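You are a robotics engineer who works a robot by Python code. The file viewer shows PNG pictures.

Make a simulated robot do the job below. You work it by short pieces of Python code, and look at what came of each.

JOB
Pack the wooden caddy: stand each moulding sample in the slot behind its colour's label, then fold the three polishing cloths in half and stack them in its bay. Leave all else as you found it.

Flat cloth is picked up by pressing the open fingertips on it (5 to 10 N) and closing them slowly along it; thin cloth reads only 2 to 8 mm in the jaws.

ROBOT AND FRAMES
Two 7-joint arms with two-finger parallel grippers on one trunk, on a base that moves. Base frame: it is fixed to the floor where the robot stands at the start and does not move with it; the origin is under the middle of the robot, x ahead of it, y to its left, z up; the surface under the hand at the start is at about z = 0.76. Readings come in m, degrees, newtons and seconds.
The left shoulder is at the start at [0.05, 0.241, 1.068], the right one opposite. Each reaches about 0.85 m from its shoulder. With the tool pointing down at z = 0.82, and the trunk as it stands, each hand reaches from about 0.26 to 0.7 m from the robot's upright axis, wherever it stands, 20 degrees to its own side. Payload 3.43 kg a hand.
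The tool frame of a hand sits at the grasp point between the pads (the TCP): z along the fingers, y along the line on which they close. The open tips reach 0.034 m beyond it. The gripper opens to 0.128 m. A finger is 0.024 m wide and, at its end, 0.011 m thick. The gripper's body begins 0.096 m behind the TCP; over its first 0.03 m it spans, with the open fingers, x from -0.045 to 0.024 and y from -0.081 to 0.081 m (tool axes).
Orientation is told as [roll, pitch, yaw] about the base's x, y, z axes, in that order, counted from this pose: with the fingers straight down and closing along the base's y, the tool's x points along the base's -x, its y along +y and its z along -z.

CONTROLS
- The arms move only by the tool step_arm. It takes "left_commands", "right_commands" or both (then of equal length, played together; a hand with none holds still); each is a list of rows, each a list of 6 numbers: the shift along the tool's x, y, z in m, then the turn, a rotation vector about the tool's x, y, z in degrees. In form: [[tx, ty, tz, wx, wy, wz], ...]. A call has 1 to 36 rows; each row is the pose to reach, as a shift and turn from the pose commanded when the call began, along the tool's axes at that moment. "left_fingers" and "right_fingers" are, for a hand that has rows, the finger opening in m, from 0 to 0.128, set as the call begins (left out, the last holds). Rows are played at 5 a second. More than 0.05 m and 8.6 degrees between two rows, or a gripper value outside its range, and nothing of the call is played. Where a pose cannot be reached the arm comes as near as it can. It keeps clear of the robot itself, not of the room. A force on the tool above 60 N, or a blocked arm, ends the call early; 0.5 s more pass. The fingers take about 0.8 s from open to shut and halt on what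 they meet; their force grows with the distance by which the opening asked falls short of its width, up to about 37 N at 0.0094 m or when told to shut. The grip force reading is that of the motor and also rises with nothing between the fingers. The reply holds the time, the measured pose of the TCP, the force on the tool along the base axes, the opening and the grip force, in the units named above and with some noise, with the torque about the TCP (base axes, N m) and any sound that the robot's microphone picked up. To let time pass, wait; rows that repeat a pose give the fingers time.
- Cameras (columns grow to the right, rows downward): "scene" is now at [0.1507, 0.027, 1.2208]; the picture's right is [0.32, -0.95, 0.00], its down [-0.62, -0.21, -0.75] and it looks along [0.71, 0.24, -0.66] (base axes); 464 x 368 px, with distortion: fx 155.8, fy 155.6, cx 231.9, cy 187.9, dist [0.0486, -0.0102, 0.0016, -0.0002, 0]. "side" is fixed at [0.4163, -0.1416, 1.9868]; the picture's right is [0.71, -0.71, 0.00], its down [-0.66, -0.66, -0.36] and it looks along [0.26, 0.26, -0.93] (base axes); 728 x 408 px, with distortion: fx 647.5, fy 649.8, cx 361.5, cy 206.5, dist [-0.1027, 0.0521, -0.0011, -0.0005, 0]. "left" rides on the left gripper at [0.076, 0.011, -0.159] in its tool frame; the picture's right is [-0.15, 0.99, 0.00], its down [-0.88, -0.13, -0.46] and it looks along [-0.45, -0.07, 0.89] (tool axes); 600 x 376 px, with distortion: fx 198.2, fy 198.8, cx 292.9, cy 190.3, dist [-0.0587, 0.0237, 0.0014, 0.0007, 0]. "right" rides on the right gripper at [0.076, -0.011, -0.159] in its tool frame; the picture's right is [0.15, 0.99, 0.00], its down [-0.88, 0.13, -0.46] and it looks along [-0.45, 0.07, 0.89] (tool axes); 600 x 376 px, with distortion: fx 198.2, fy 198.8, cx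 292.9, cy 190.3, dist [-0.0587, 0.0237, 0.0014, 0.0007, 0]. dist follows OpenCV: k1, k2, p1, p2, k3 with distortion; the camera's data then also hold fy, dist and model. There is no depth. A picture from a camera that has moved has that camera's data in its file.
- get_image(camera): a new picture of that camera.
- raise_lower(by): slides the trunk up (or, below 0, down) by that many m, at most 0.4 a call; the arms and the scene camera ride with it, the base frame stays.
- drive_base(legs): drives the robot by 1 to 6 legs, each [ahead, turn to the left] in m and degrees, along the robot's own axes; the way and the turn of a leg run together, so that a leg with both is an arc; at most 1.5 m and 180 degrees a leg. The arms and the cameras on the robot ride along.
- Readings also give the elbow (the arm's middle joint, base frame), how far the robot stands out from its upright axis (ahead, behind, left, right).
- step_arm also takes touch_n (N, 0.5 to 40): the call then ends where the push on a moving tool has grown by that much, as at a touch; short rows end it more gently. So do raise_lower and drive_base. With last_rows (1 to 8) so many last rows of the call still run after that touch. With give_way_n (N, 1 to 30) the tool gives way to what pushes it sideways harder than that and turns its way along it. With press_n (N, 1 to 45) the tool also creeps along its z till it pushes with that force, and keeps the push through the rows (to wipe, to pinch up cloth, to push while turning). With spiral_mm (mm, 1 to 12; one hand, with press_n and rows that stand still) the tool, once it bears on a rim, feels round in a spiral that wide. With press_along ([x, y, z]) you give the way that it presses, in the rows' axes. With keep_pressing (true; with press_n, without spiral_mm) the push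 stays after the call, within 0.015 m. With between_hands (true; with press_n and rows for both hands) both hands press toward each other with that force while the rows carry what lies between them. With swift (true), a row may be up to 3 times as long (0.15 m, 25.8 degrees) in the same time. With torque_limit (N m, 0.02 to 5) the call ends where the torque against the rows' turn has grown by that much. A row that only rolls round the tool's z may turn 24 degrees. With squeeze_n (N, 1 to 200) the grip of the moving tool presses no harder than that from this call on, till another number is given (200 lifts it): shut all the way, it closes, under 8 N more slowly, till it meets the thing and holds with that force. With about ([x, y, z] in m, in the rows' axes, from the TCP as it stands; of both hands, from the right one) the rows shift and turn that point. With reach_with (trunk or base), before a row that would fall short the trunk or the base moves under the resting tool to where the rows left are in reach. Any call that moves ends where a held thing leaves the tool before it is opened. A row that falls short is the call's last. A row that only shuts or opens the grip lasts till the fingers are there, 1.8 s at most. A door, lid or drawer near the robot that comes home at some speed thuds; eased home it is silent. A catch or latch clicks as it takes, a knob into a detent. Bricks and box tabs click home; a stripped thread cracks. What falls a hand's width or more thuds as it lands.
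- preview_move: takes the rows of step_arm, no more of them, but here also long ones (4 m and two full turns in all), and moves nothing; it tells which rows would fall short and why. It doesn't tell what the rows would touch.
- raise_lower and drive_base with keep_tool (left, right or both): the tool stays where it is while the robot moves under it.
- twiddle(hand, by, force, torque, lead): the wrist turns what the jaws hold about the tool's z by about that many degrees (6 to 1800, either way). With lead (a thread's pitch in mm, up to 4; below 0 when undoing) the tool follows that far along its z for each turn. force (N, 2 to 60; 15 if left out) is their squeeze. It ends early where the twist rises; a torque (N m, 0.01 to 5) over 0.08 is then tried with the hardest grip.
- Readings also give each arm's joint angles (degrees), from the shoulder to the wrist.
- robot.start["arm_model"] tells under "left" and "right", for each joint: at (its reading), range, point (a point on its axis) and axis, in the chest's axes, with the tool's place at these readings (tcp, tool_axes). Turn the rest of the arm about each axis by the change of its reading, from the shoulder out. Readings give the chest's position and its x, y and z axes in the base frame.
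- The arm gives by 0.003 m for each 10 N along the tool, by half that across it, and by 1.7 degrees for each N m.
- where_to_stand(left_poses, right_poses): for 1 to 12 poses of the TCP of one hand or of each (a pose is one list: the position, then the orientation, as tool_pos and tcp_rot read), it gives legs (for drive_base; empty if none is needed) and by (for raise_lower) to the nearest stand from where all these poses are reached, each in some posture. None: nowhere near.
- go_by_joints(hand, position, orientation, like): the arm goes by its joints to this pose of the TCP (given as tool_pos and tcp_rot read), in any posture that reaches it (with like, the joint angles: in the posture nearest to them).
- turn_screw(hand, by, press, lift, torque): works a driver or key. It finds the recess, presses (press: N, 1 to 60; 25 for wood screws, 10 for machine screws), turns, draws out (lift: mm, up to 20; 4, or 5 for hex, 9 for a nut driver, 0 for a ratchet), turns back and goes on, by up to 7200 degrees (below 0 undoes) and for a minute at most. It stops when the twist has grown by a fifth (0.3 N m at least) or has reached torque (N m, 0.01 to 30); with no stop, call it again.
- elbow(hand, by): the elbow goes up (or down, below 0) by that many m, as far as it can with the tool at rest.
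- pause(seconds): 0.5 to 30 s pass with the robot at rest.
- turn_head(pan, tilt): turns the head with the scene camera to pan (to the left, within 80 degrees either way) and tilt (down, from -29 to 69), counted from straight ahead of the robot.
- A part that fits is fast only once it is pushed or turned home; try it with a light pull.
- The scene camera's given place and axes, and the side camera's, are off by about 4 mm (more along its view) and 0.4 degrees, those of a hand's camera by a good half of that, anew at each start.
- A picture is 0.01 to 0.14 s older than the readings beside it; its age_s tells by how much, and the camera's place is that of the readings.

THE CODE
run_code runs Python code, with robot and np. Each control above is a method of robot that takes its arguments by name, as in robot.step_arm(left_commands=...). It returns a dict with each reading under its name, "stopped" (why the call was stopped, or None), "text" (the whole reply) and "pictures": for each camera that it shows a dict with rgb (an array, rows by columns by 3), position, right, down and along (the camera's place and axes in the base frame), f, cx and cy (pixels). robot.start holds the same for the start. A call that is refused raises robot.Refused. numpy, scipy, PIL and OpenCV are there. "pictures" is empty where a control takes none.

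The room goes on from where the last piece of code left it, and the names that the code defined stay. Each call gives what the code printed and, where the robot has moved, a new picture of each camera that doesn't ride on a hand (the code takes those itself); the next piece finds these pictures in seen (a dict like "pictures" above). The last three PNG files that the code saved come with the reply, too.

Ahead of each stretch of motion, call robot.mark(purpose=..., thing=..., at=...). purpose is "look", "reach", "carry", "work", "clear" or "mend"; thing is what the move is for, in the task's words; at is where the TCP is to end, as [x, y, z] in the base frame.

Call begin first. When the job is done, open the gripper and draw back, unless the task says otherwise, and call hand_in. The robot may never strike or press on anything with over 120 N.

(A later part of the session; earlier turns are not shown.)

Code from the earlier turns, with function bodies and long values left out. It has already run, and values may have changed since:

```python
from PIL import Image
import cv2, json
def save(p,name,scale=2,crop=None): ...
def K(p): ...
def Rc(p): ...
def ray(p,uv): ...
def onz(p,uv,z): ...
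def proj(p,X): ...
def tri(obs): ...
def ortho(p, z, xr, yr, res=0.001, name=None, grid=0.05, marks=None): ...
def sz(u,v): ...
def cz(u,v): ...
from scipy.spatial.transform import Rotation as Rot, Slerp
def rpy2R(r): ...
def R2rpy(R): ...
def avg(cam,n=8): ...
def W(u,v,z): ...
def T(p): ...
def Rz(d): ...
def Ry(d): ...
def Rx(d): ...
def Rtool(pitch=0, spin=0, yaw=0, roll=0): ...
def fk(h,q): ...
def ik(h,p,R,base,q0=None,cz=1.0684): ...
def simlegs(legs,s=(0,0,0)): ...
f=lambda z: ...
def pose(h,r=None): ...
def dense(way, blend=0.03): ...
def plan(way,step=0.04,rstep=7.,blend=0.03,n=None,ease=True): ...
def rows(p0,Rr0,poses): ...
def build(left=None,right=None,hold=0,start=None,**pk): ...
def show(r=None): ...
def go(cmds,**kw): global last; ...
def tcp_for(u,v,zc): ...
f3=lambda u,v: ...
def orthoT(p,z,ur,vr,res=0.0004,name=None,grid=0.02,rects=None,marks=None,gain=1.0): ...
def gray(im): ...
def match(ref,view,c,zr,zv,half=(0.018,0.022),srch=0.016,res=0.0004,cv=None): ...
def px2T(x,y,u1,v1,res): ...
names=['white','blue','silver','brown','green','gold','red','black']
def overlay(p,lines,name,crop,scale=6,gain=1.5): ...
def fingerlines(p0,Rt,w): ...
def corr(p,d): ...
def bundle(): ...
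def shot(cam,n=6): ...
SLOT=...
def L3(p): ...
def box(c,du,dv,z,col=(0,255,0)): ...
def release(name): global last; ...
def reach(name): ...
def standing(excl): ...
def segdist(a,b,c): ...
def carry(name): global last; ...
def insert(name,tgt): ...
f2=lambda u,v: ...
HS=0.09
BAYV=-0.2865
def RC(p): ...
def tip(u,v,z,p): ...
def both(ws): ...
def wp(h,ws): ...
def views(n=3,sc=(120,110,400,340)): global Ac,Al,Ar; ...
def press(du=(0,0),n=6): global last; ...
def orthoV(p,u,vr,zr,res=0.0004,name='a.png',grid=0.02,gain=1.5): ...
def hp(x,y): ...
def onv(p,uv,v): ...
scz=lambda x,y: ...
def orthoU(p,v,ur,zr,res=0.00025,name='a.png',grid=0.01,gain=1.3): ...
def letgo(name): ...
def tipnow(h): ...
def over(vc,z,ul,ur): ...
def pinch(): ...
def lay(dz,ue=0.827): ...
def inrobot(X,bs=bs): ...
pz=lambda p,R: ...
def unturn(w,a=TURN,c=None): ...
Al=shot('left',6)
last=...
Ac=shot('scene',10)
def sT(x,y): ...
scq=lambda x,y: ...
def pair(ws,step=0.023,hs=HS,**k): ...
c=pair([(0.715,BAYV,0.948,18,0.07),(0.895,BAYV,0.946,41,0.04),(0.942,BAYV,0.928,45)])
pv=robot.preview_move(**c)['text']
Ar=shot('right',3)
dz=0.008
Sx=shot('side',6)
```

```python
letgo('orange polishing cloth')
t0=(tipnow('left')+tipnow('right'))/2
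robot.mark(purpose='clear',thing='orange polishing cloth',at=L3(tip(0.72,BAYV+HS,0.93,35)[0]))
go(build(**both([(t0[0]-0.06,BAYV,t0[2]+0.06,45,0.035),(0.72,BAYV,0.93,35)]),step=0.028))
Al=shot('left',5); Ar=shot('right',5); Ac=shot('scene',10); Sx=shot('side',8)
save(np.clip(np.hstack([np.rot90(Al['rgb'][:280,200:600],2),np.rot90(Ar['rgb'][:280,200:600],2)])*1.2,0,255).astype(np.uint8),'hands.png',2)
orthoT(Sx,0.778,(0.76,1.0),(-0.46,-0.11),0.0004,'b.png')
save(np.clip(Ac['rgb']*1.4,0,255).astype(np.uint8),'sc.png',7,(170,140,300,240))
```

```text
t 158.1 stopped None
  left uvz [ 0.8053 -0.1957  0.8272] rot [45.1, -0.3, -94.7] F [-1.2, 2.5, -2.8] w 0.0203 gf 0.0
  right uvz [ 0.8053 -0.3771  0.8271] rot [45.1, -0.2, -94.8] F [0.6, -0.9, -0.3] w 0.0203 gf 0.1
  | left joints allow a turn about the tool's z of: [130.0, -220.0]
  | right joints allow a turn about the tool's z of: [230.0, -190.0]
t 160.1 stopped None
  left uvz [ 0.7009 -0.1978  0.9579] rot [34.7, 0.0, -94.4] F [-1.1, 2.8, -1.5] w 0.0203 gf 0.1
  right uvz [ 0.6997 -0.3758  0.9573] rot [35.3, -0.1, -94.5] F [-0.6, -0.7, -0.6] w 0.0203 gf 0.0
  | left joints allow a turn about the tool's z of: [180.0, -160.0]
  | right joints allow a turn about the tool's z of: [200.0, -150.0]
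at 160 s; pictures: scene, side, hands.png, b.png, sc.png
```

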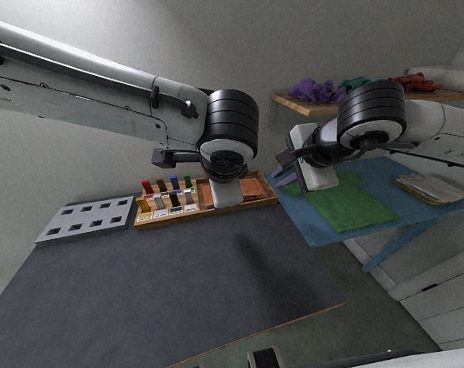

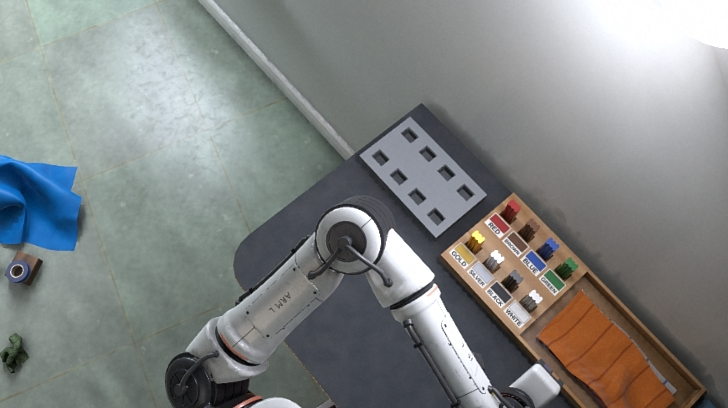

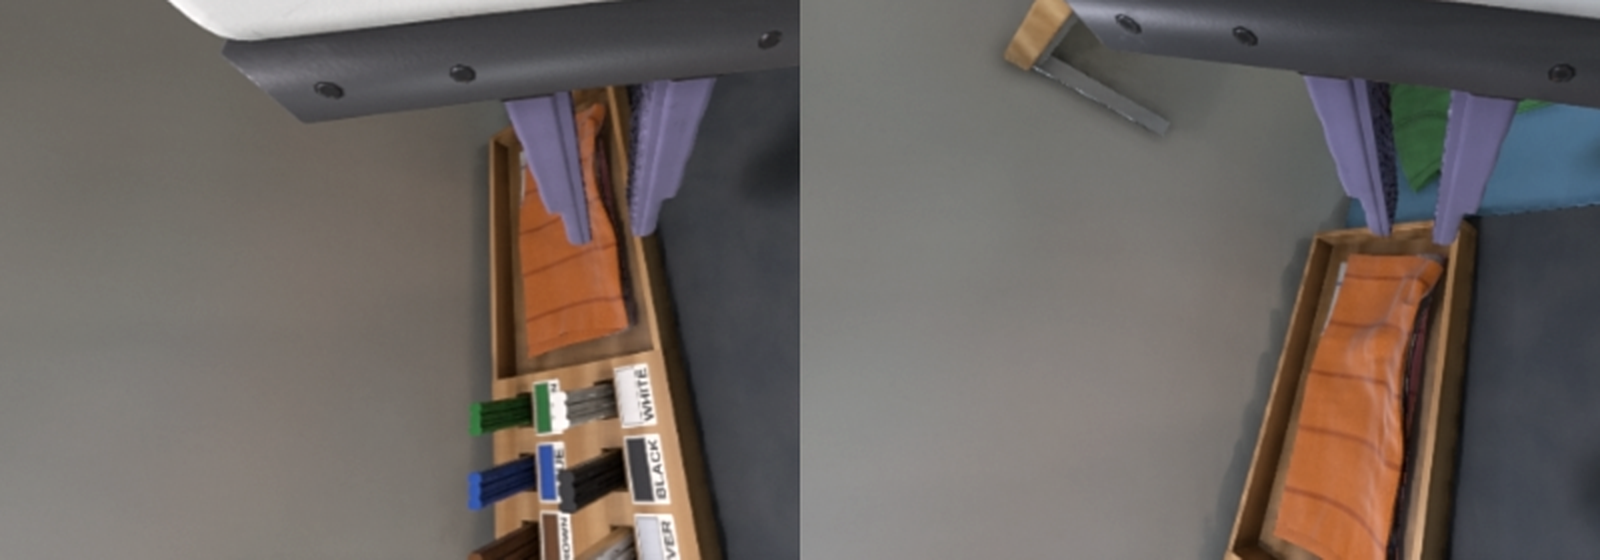

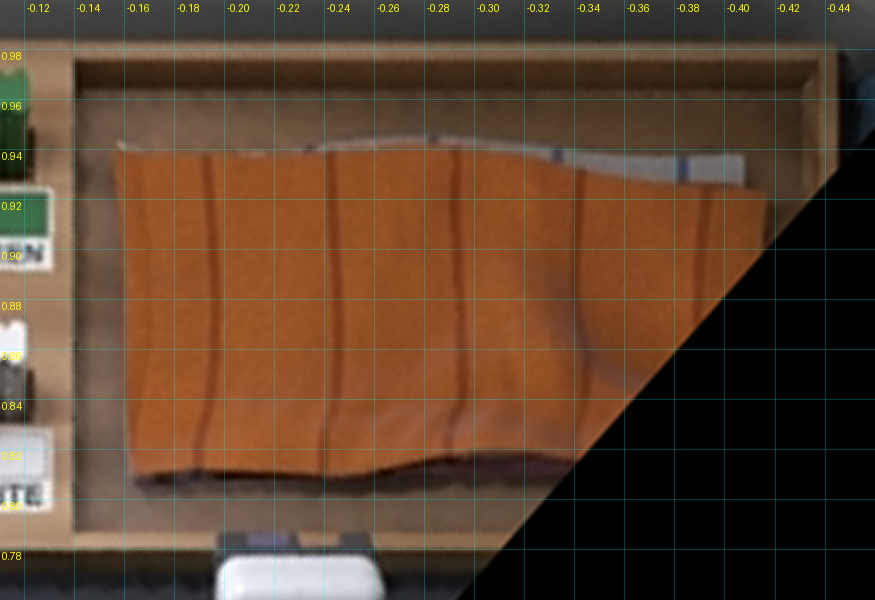

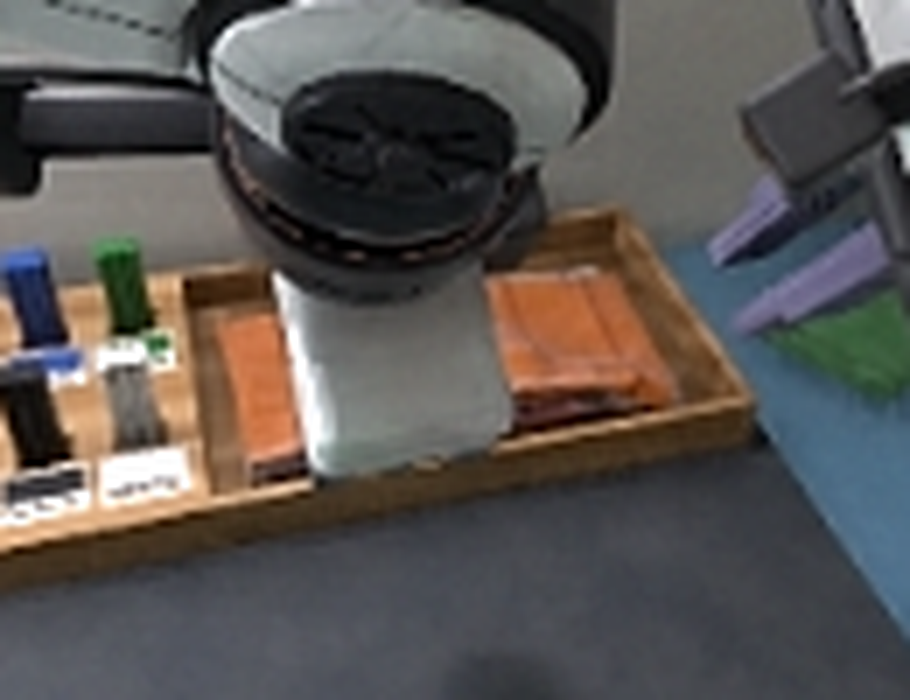

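```python
Al=shot('left',10); Ar=shot('right',10); Ac=shot('scene',14)
save(np.clip(np.rot90(Ar['rgb'][0:180,250:400],2)*1.4,0,255).astype(np.uint8),'a.png',6)
orthoT(Ar,0.785,(0.76,1.0),(-0.46,-0.11),0.0004,'b.png',gain=1.4)
orthoT(Ac,0.785,(0.76,1.0),(-0.46,-0.11),0.0004,'c.png',gain=1.6)
```

```text
at 160 s; pictures: a.png, b.png, c.png
```

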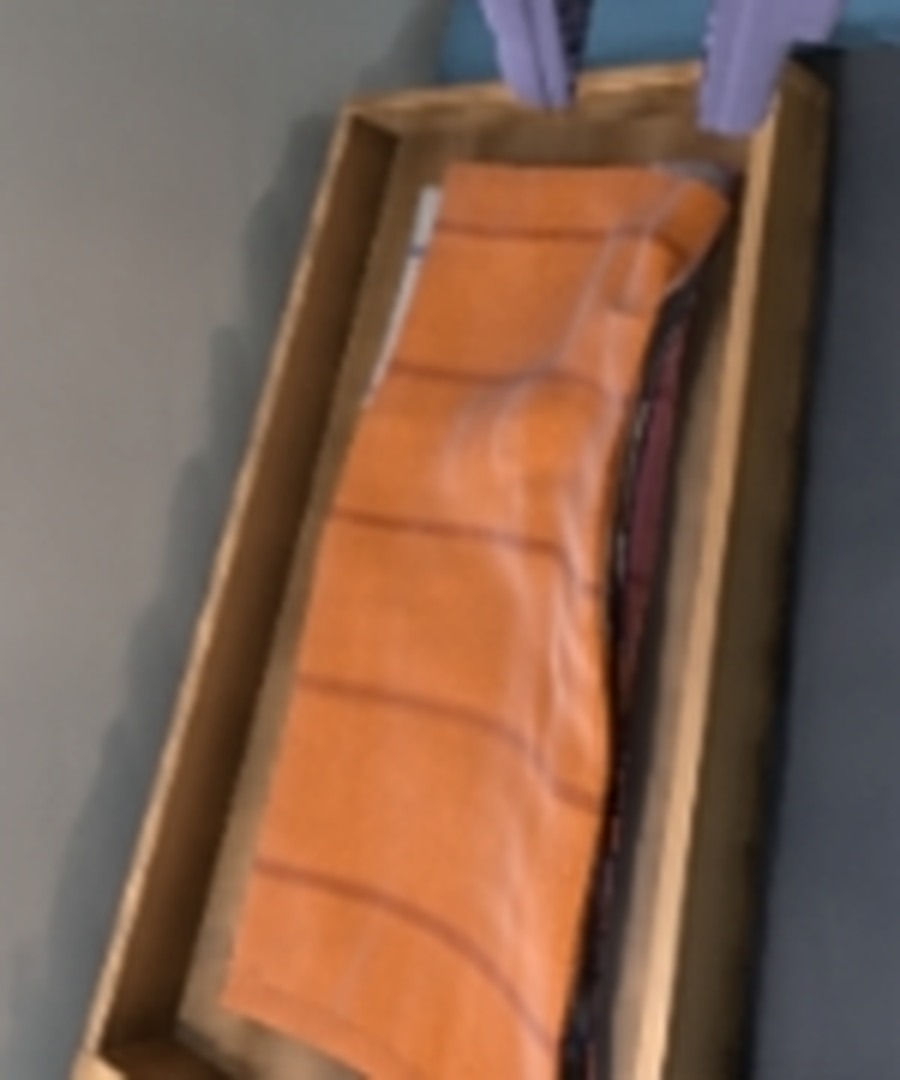

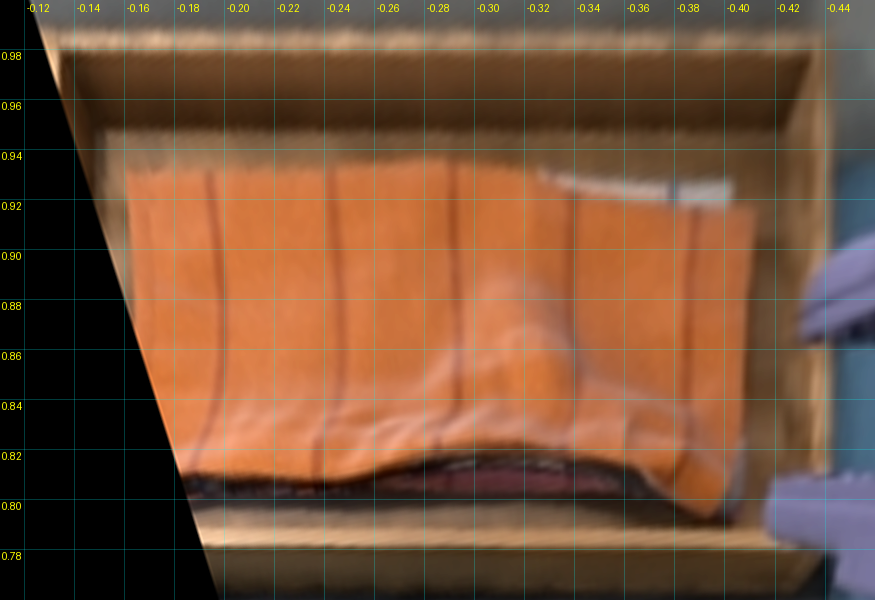

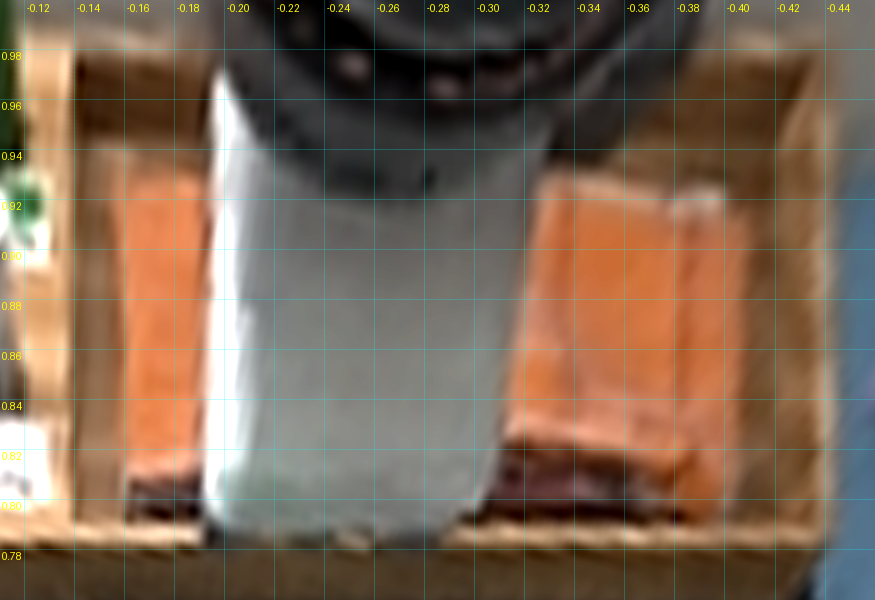

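```python
Sx=shot('side',10)
oS=lambda x,y:proj(Sx,W(1.0-y*0.0004,-0.11-x*0.0004,0.778))[0]
oR=lambda x,y:proj(Ar,W(1.0-y*0.0004,-0.11-x*0.0004,0.785))[0]
oC=lambda x,y:proj(Ac,W(1.0-y*0.0004,-0.11-x*0.0004,0.785))[0]
for n,a_,b_ in [('front1',(198,469),(192,470)),('front2',(323,474),(317,478)),('front3',(448,456),(438,452)),('front4',(581,455),(565,450)),('far1',(207,155),(210,172)),('far3',(456,147),(452,165)),('far4',(584,171),(576,194)),('farR',(769,191),(755,208))]:
    X,e=tri([(Sx,oS(*a_)),(Ar,oR(*b_))]); print(n,T(X),np.round(e,4))
X,e=tri([(Ar,oR(712,517)),(Ac,oC(712,515))]); print('front right corner',T(X),e)
orthoT(Sx,0.850,(0.76,0.99),(-0.15,0.10),0.0003,'a.png',grid=0,rects=[(*SLOT[n],0.015,0.023) for n in names])
save(Sx,'b.png',4,(340,80,728,408))
```

```text
front1 [ 0.8088 -0.1884  0.7894] [0.0001 0.0001]
front2 [ 0.8068 -0.2378  0.7882] [0.0004 0.0004]
front3 [ 0.8116 -0.2861  0.7956] [0.0005 0.0005]
front4 [ 0.811  -0.3364  0.798 ] [0.002 0.002]
far1 [ 0.9369 -0.1924  0.78  ] [0.0002 0.0002]
far3 [ 0.9401 -0.2913  0.7799] [0.0007 0.0007]
far4 [ 0.932  -0.3427  0.7765] [0.0011 0.0011]
farR [ 0.9234 -0.4158  0.7788] [0.0015 0.0015]
front right corner [ 0.7924 -0.3941  0.7866] [0.00028316210489624116, 0.00028316210489633993]
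at 160 s; pictures: a.png, b.png
```

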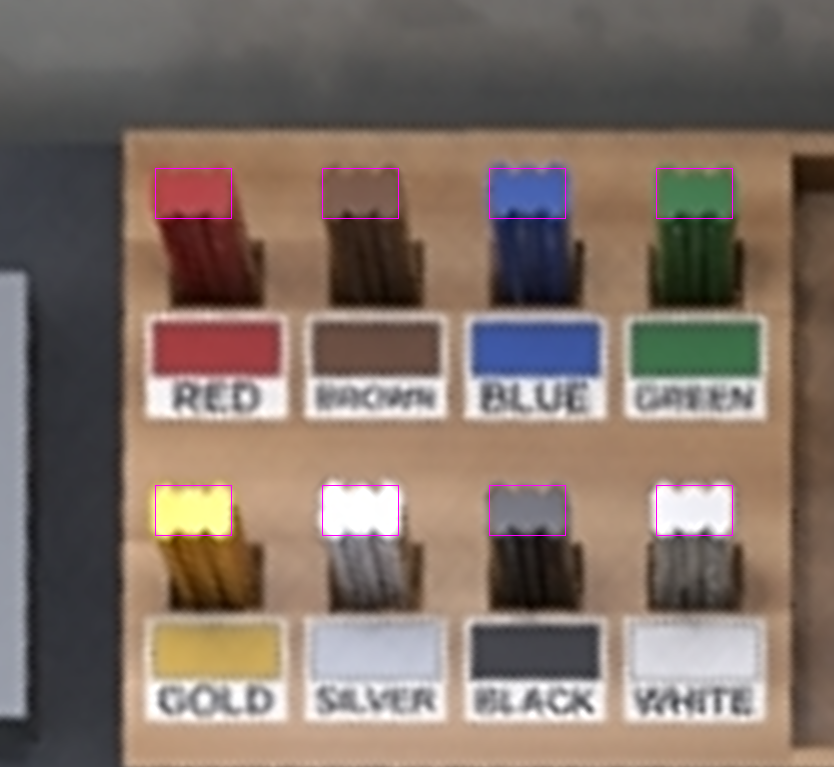

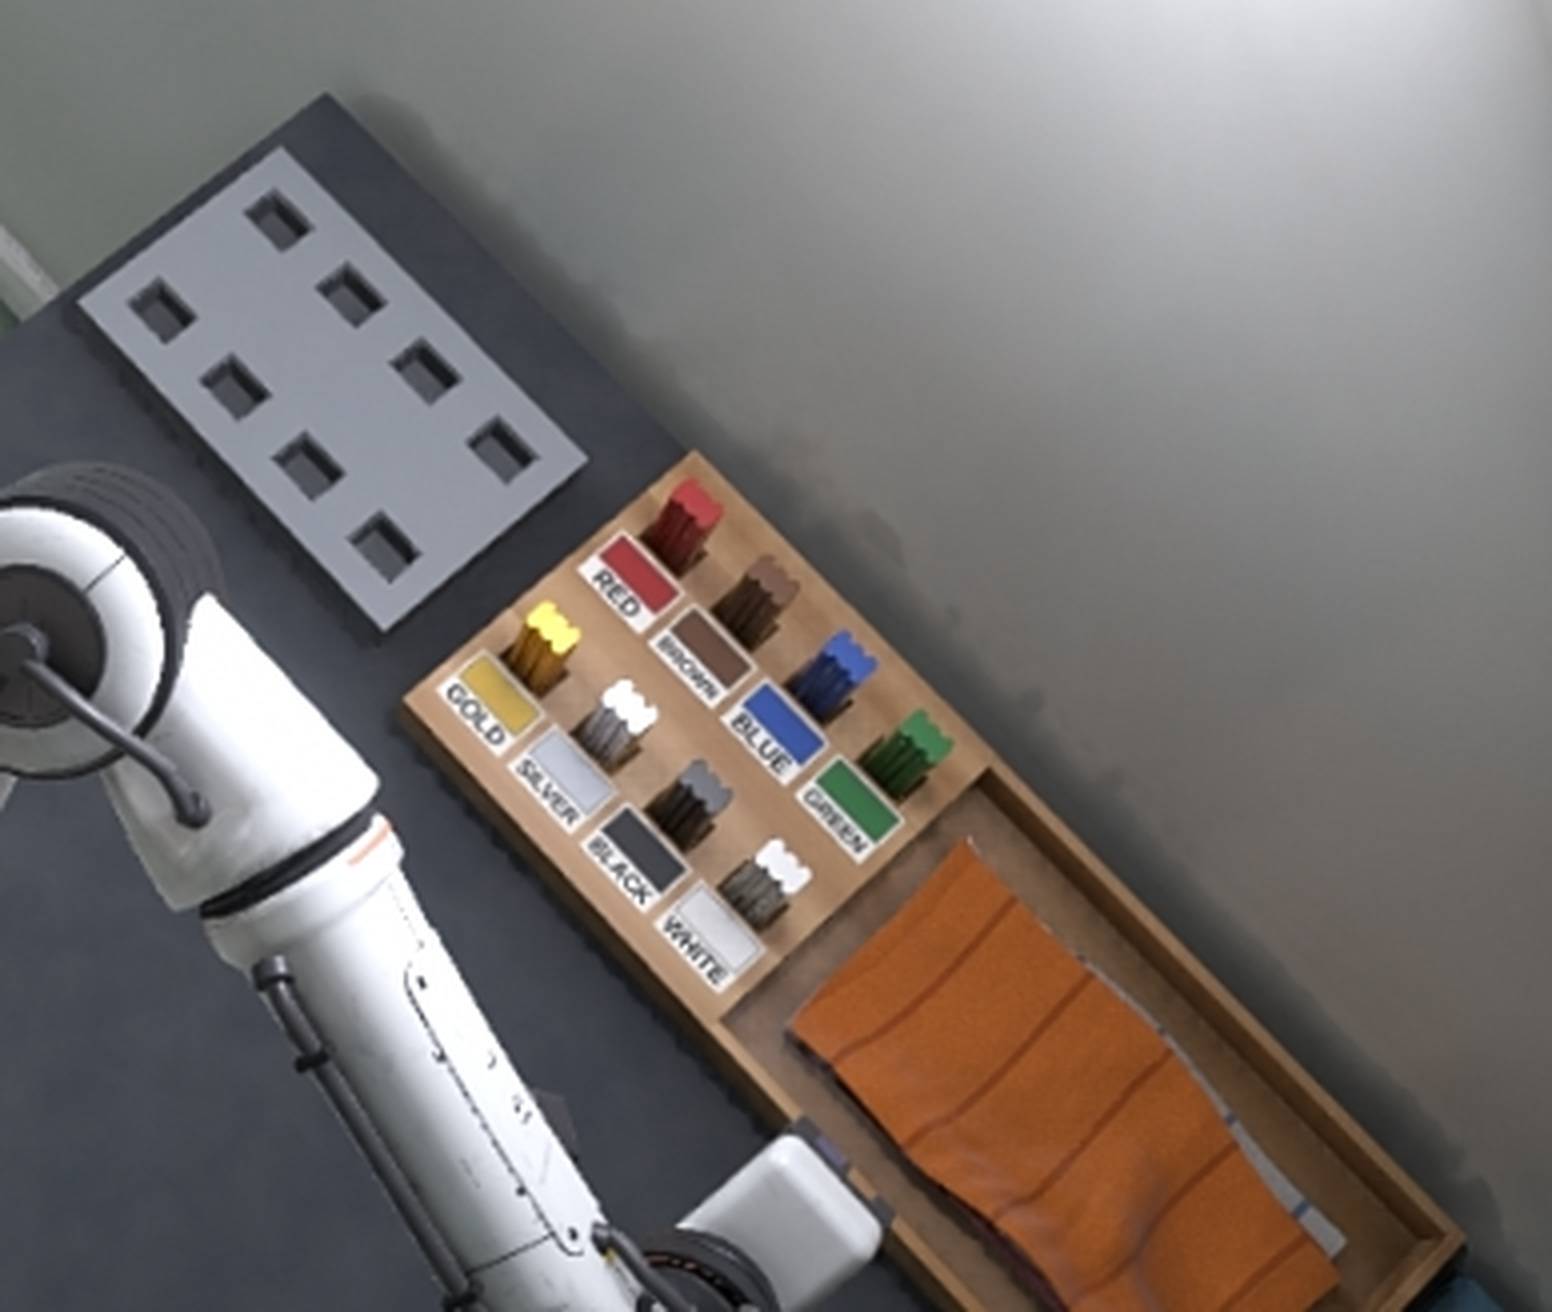

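```python
Sx=shot('side',20); Ac=shot('scene',24); Ar=shot('right',12); Al=shot('left',12)
def trace(p,v0,us,z=0.78,hw=0.016):
    out=[]
    for u in us:
        vs=np.arange(v0-hw,v0+hw,0.0002); prof=0
        for du in (-0.002,0,0.002):
            uv=proj(p,np.array([W(u+du,v,z) for v in vs])).astype(np.float32)
            prof=prof+cv2.remap(p['rgb'].astype(np.float32)[:,:,:2].sum(2),uv[None,:,0],uv[None,:,1],cv2.INTER_CUBIC)[0]
        g=cv2.GaussianBlur(prof[None],(0,0),7)[0]-cv2.GaussianBlur(prof[None],(0,0),25)[0]
        i=g[20:-20].argmin()+20; out.append((u,vs[i],g[i]/prof.mean()))
    return np.array(out)
us=np.arange(0.825,0.93,0.008)
for v0,views_ in ((-0.193,('R','S')),(-0.243,('R','S')),(-0.294,('R','L')),(-0.343,('R','C')),(-0.389,('R','C'))):
    P_=dict(R=Ar,S=Sx,C=Ac,L=Al); a_,b_=P_[views_[0]],P_[views_[1]]
    ta=trace(a_,v0,us); tb=trace(b_,v0,np.arange(0.82,0.936,0.003)); oa=T(a_['position']); ob=T(b_['position']); res=[]
    for u,v,s in ta:
        zs=np.arange(0.76,0.82,0.0005); X=oa+(np.array([u,v,0.78])-oa)*((zs-oa[2])/(0.78-oa[2]))[:,None]
        Y=ob+(X-ob)*((0.78-ob[2])/(zs-ob[2]))[:,None]
        e=abs(Y[:,1]-np.interp(Y[:,0],tb[:,0],tb[:,1])); res.append(round((zs[e.argmin()]-0.7655)*1000))
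    print(v0,res)
print(us)
im=orthoT(Sx,0.78,(0.78,0.97),(-0.44,-0.14),0.0003).astype(float)
g=im[:,:,0]; Image.fromarray(np.clip((g-np.median(g[g>0]))*6+128,0,255).astype(np.uint8)).save('a.png')
im=orthoT(Ar,0.78,(0.78,0.97),(-0.44,-0.14),0.0003).astype(float)
g=im[:,:,1]; Image.fromarray(np.clip((g-np.median(g[g>0]))*6+128,0,255).astype(np.uint8)).save('b.png')
```

```text
-0.193 [18, 16, 14, 12, 11, 11, 11, 11, 11, 12, 13, 14, 14, 16]
-0.243 [24, 18, 16, 13, 12, 12, 13, 12, 12, 12, 13, 15, 15, 16]
-0.294 [28, 23, 18, 31, 21, 26, 23, 6, 7, 7, 6, 8, 9, 11]
-0.343 [27, 7, 10, 15, 8, 11, 10, 7, 8, 8, 13, 12, 13, 13]
-0.389 [28, 30, 3, 10, 10, 10, 15, 14, 13, 15, 15, 14, 3, 12]
[0.825 0.833 0.841 0.849 0.857 0.865 0.873 0.881 0.889 0.897 0.905 0.913 0.921 0.929]
at 160 s; pictures: a.png, b.png
```

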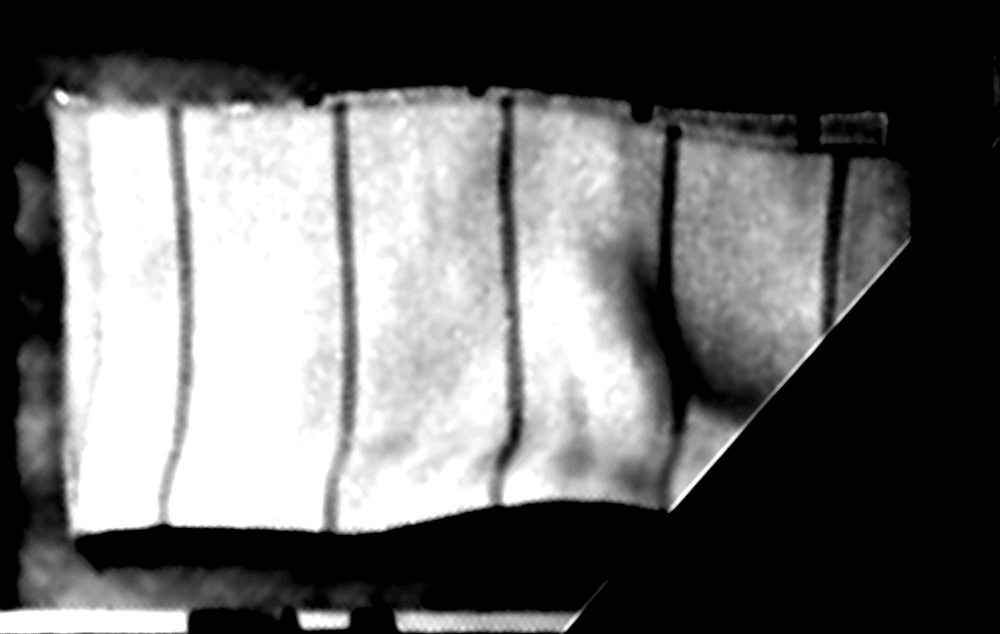

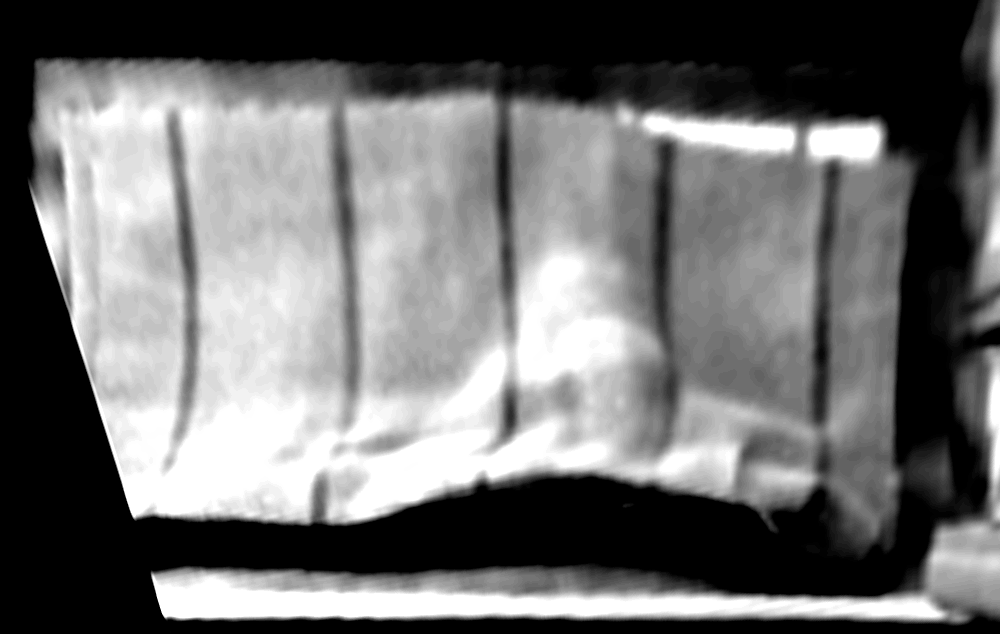

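```python
robot.mark(purpose='clear',thing='wooden caddy',at=L3(tip(0.64,BAYV+HS,0.95,20)[0]))
c=build(**both([(0.64,BAYV,0.95,20)]),step=0.028); print(robot.preview_move(**c)['text'])
go(c,left_fingers=0.1,right_fingers=0.1)
Ac=shot('scene',6); save(np.clip(Ac['rgb']*1.3,0,255).astype(np.uint8),'sc.png',3)
```

```text
every row is in reach
t 161.6 stopped None
  left uvz [ 0.6283 -0.1957  0.9818] rot [20.2, 0.2, -94.7] F [0.1, 0.2, -2.2] w 0.0994 gf 0.0
  right uvz [ 0.6292 -0.3765  0.9822] rot [19.8, 0.3, -94.5] F [0.6, -0.6, 1.3] w 0.1003 gf 0.0
  | left joints allow a turn about the tool's z of: [180.0, -190.0]
  | right joints allow a turn about the tool's z of: [190.0, -140.0]
at 162 s; pictures: scene, side, sc.png
```

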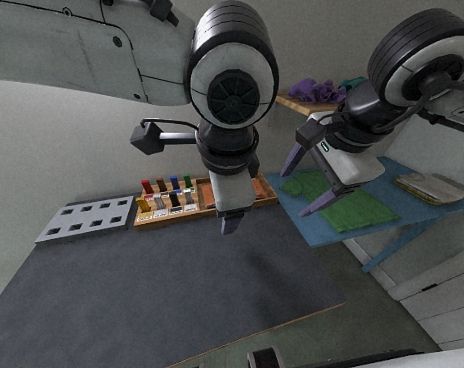

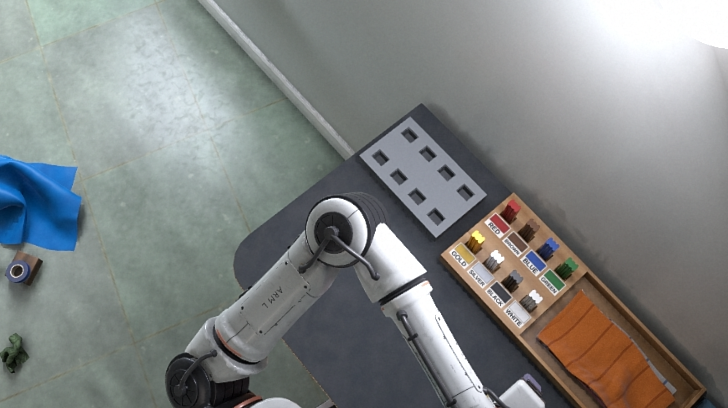

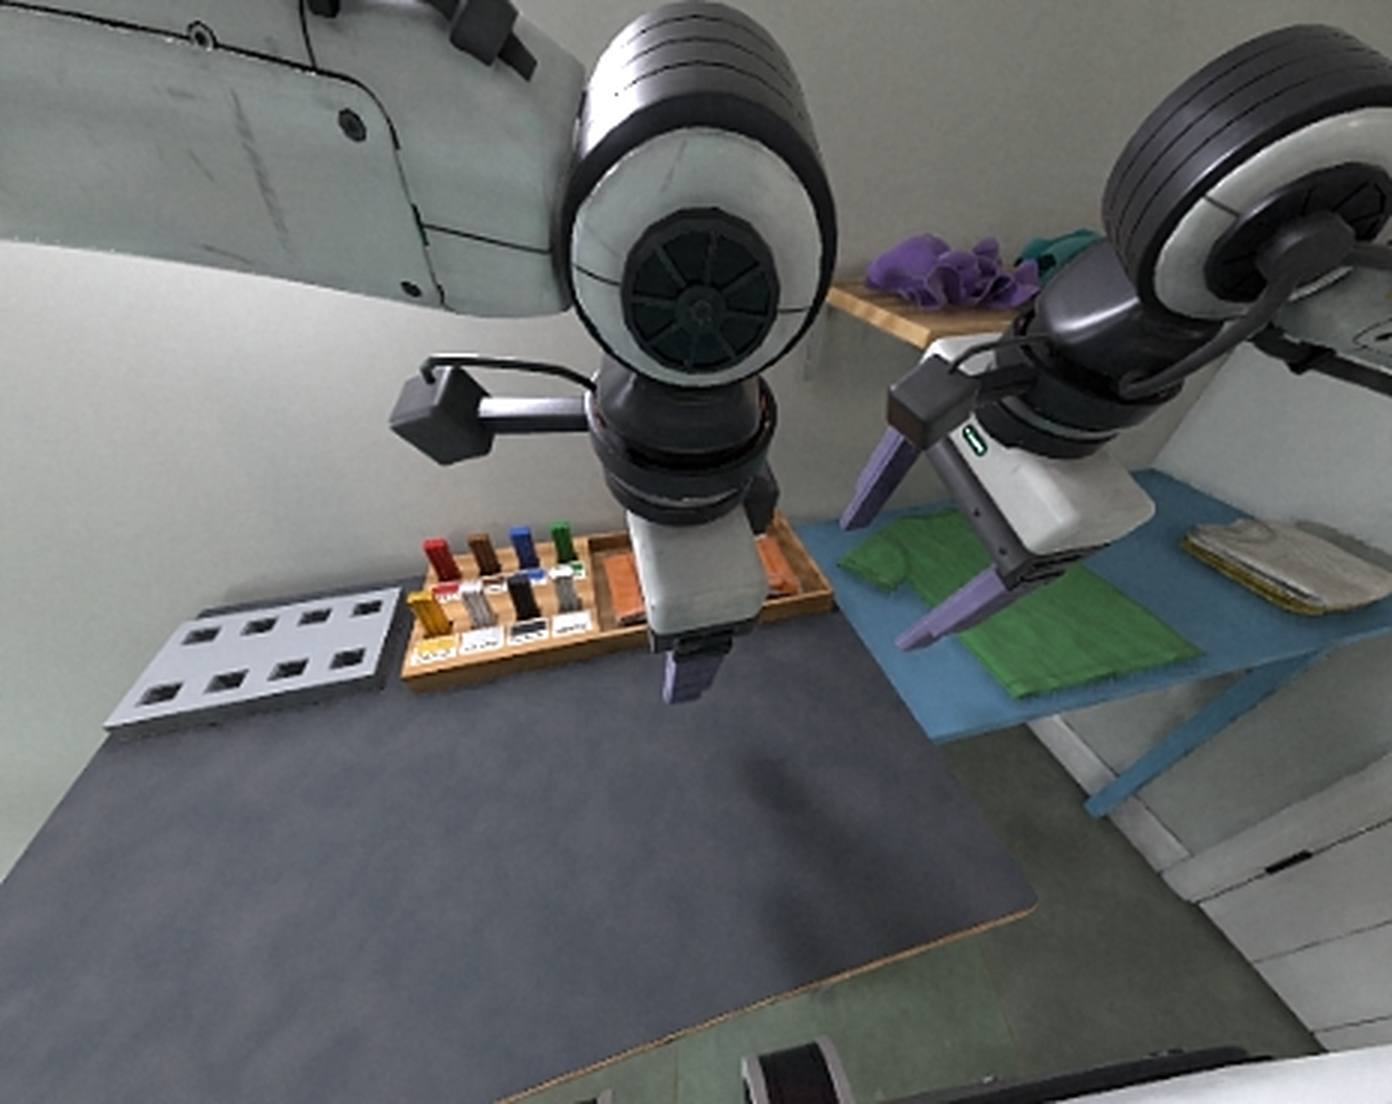

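Request:
hand_in()

```text
Handed in.
```

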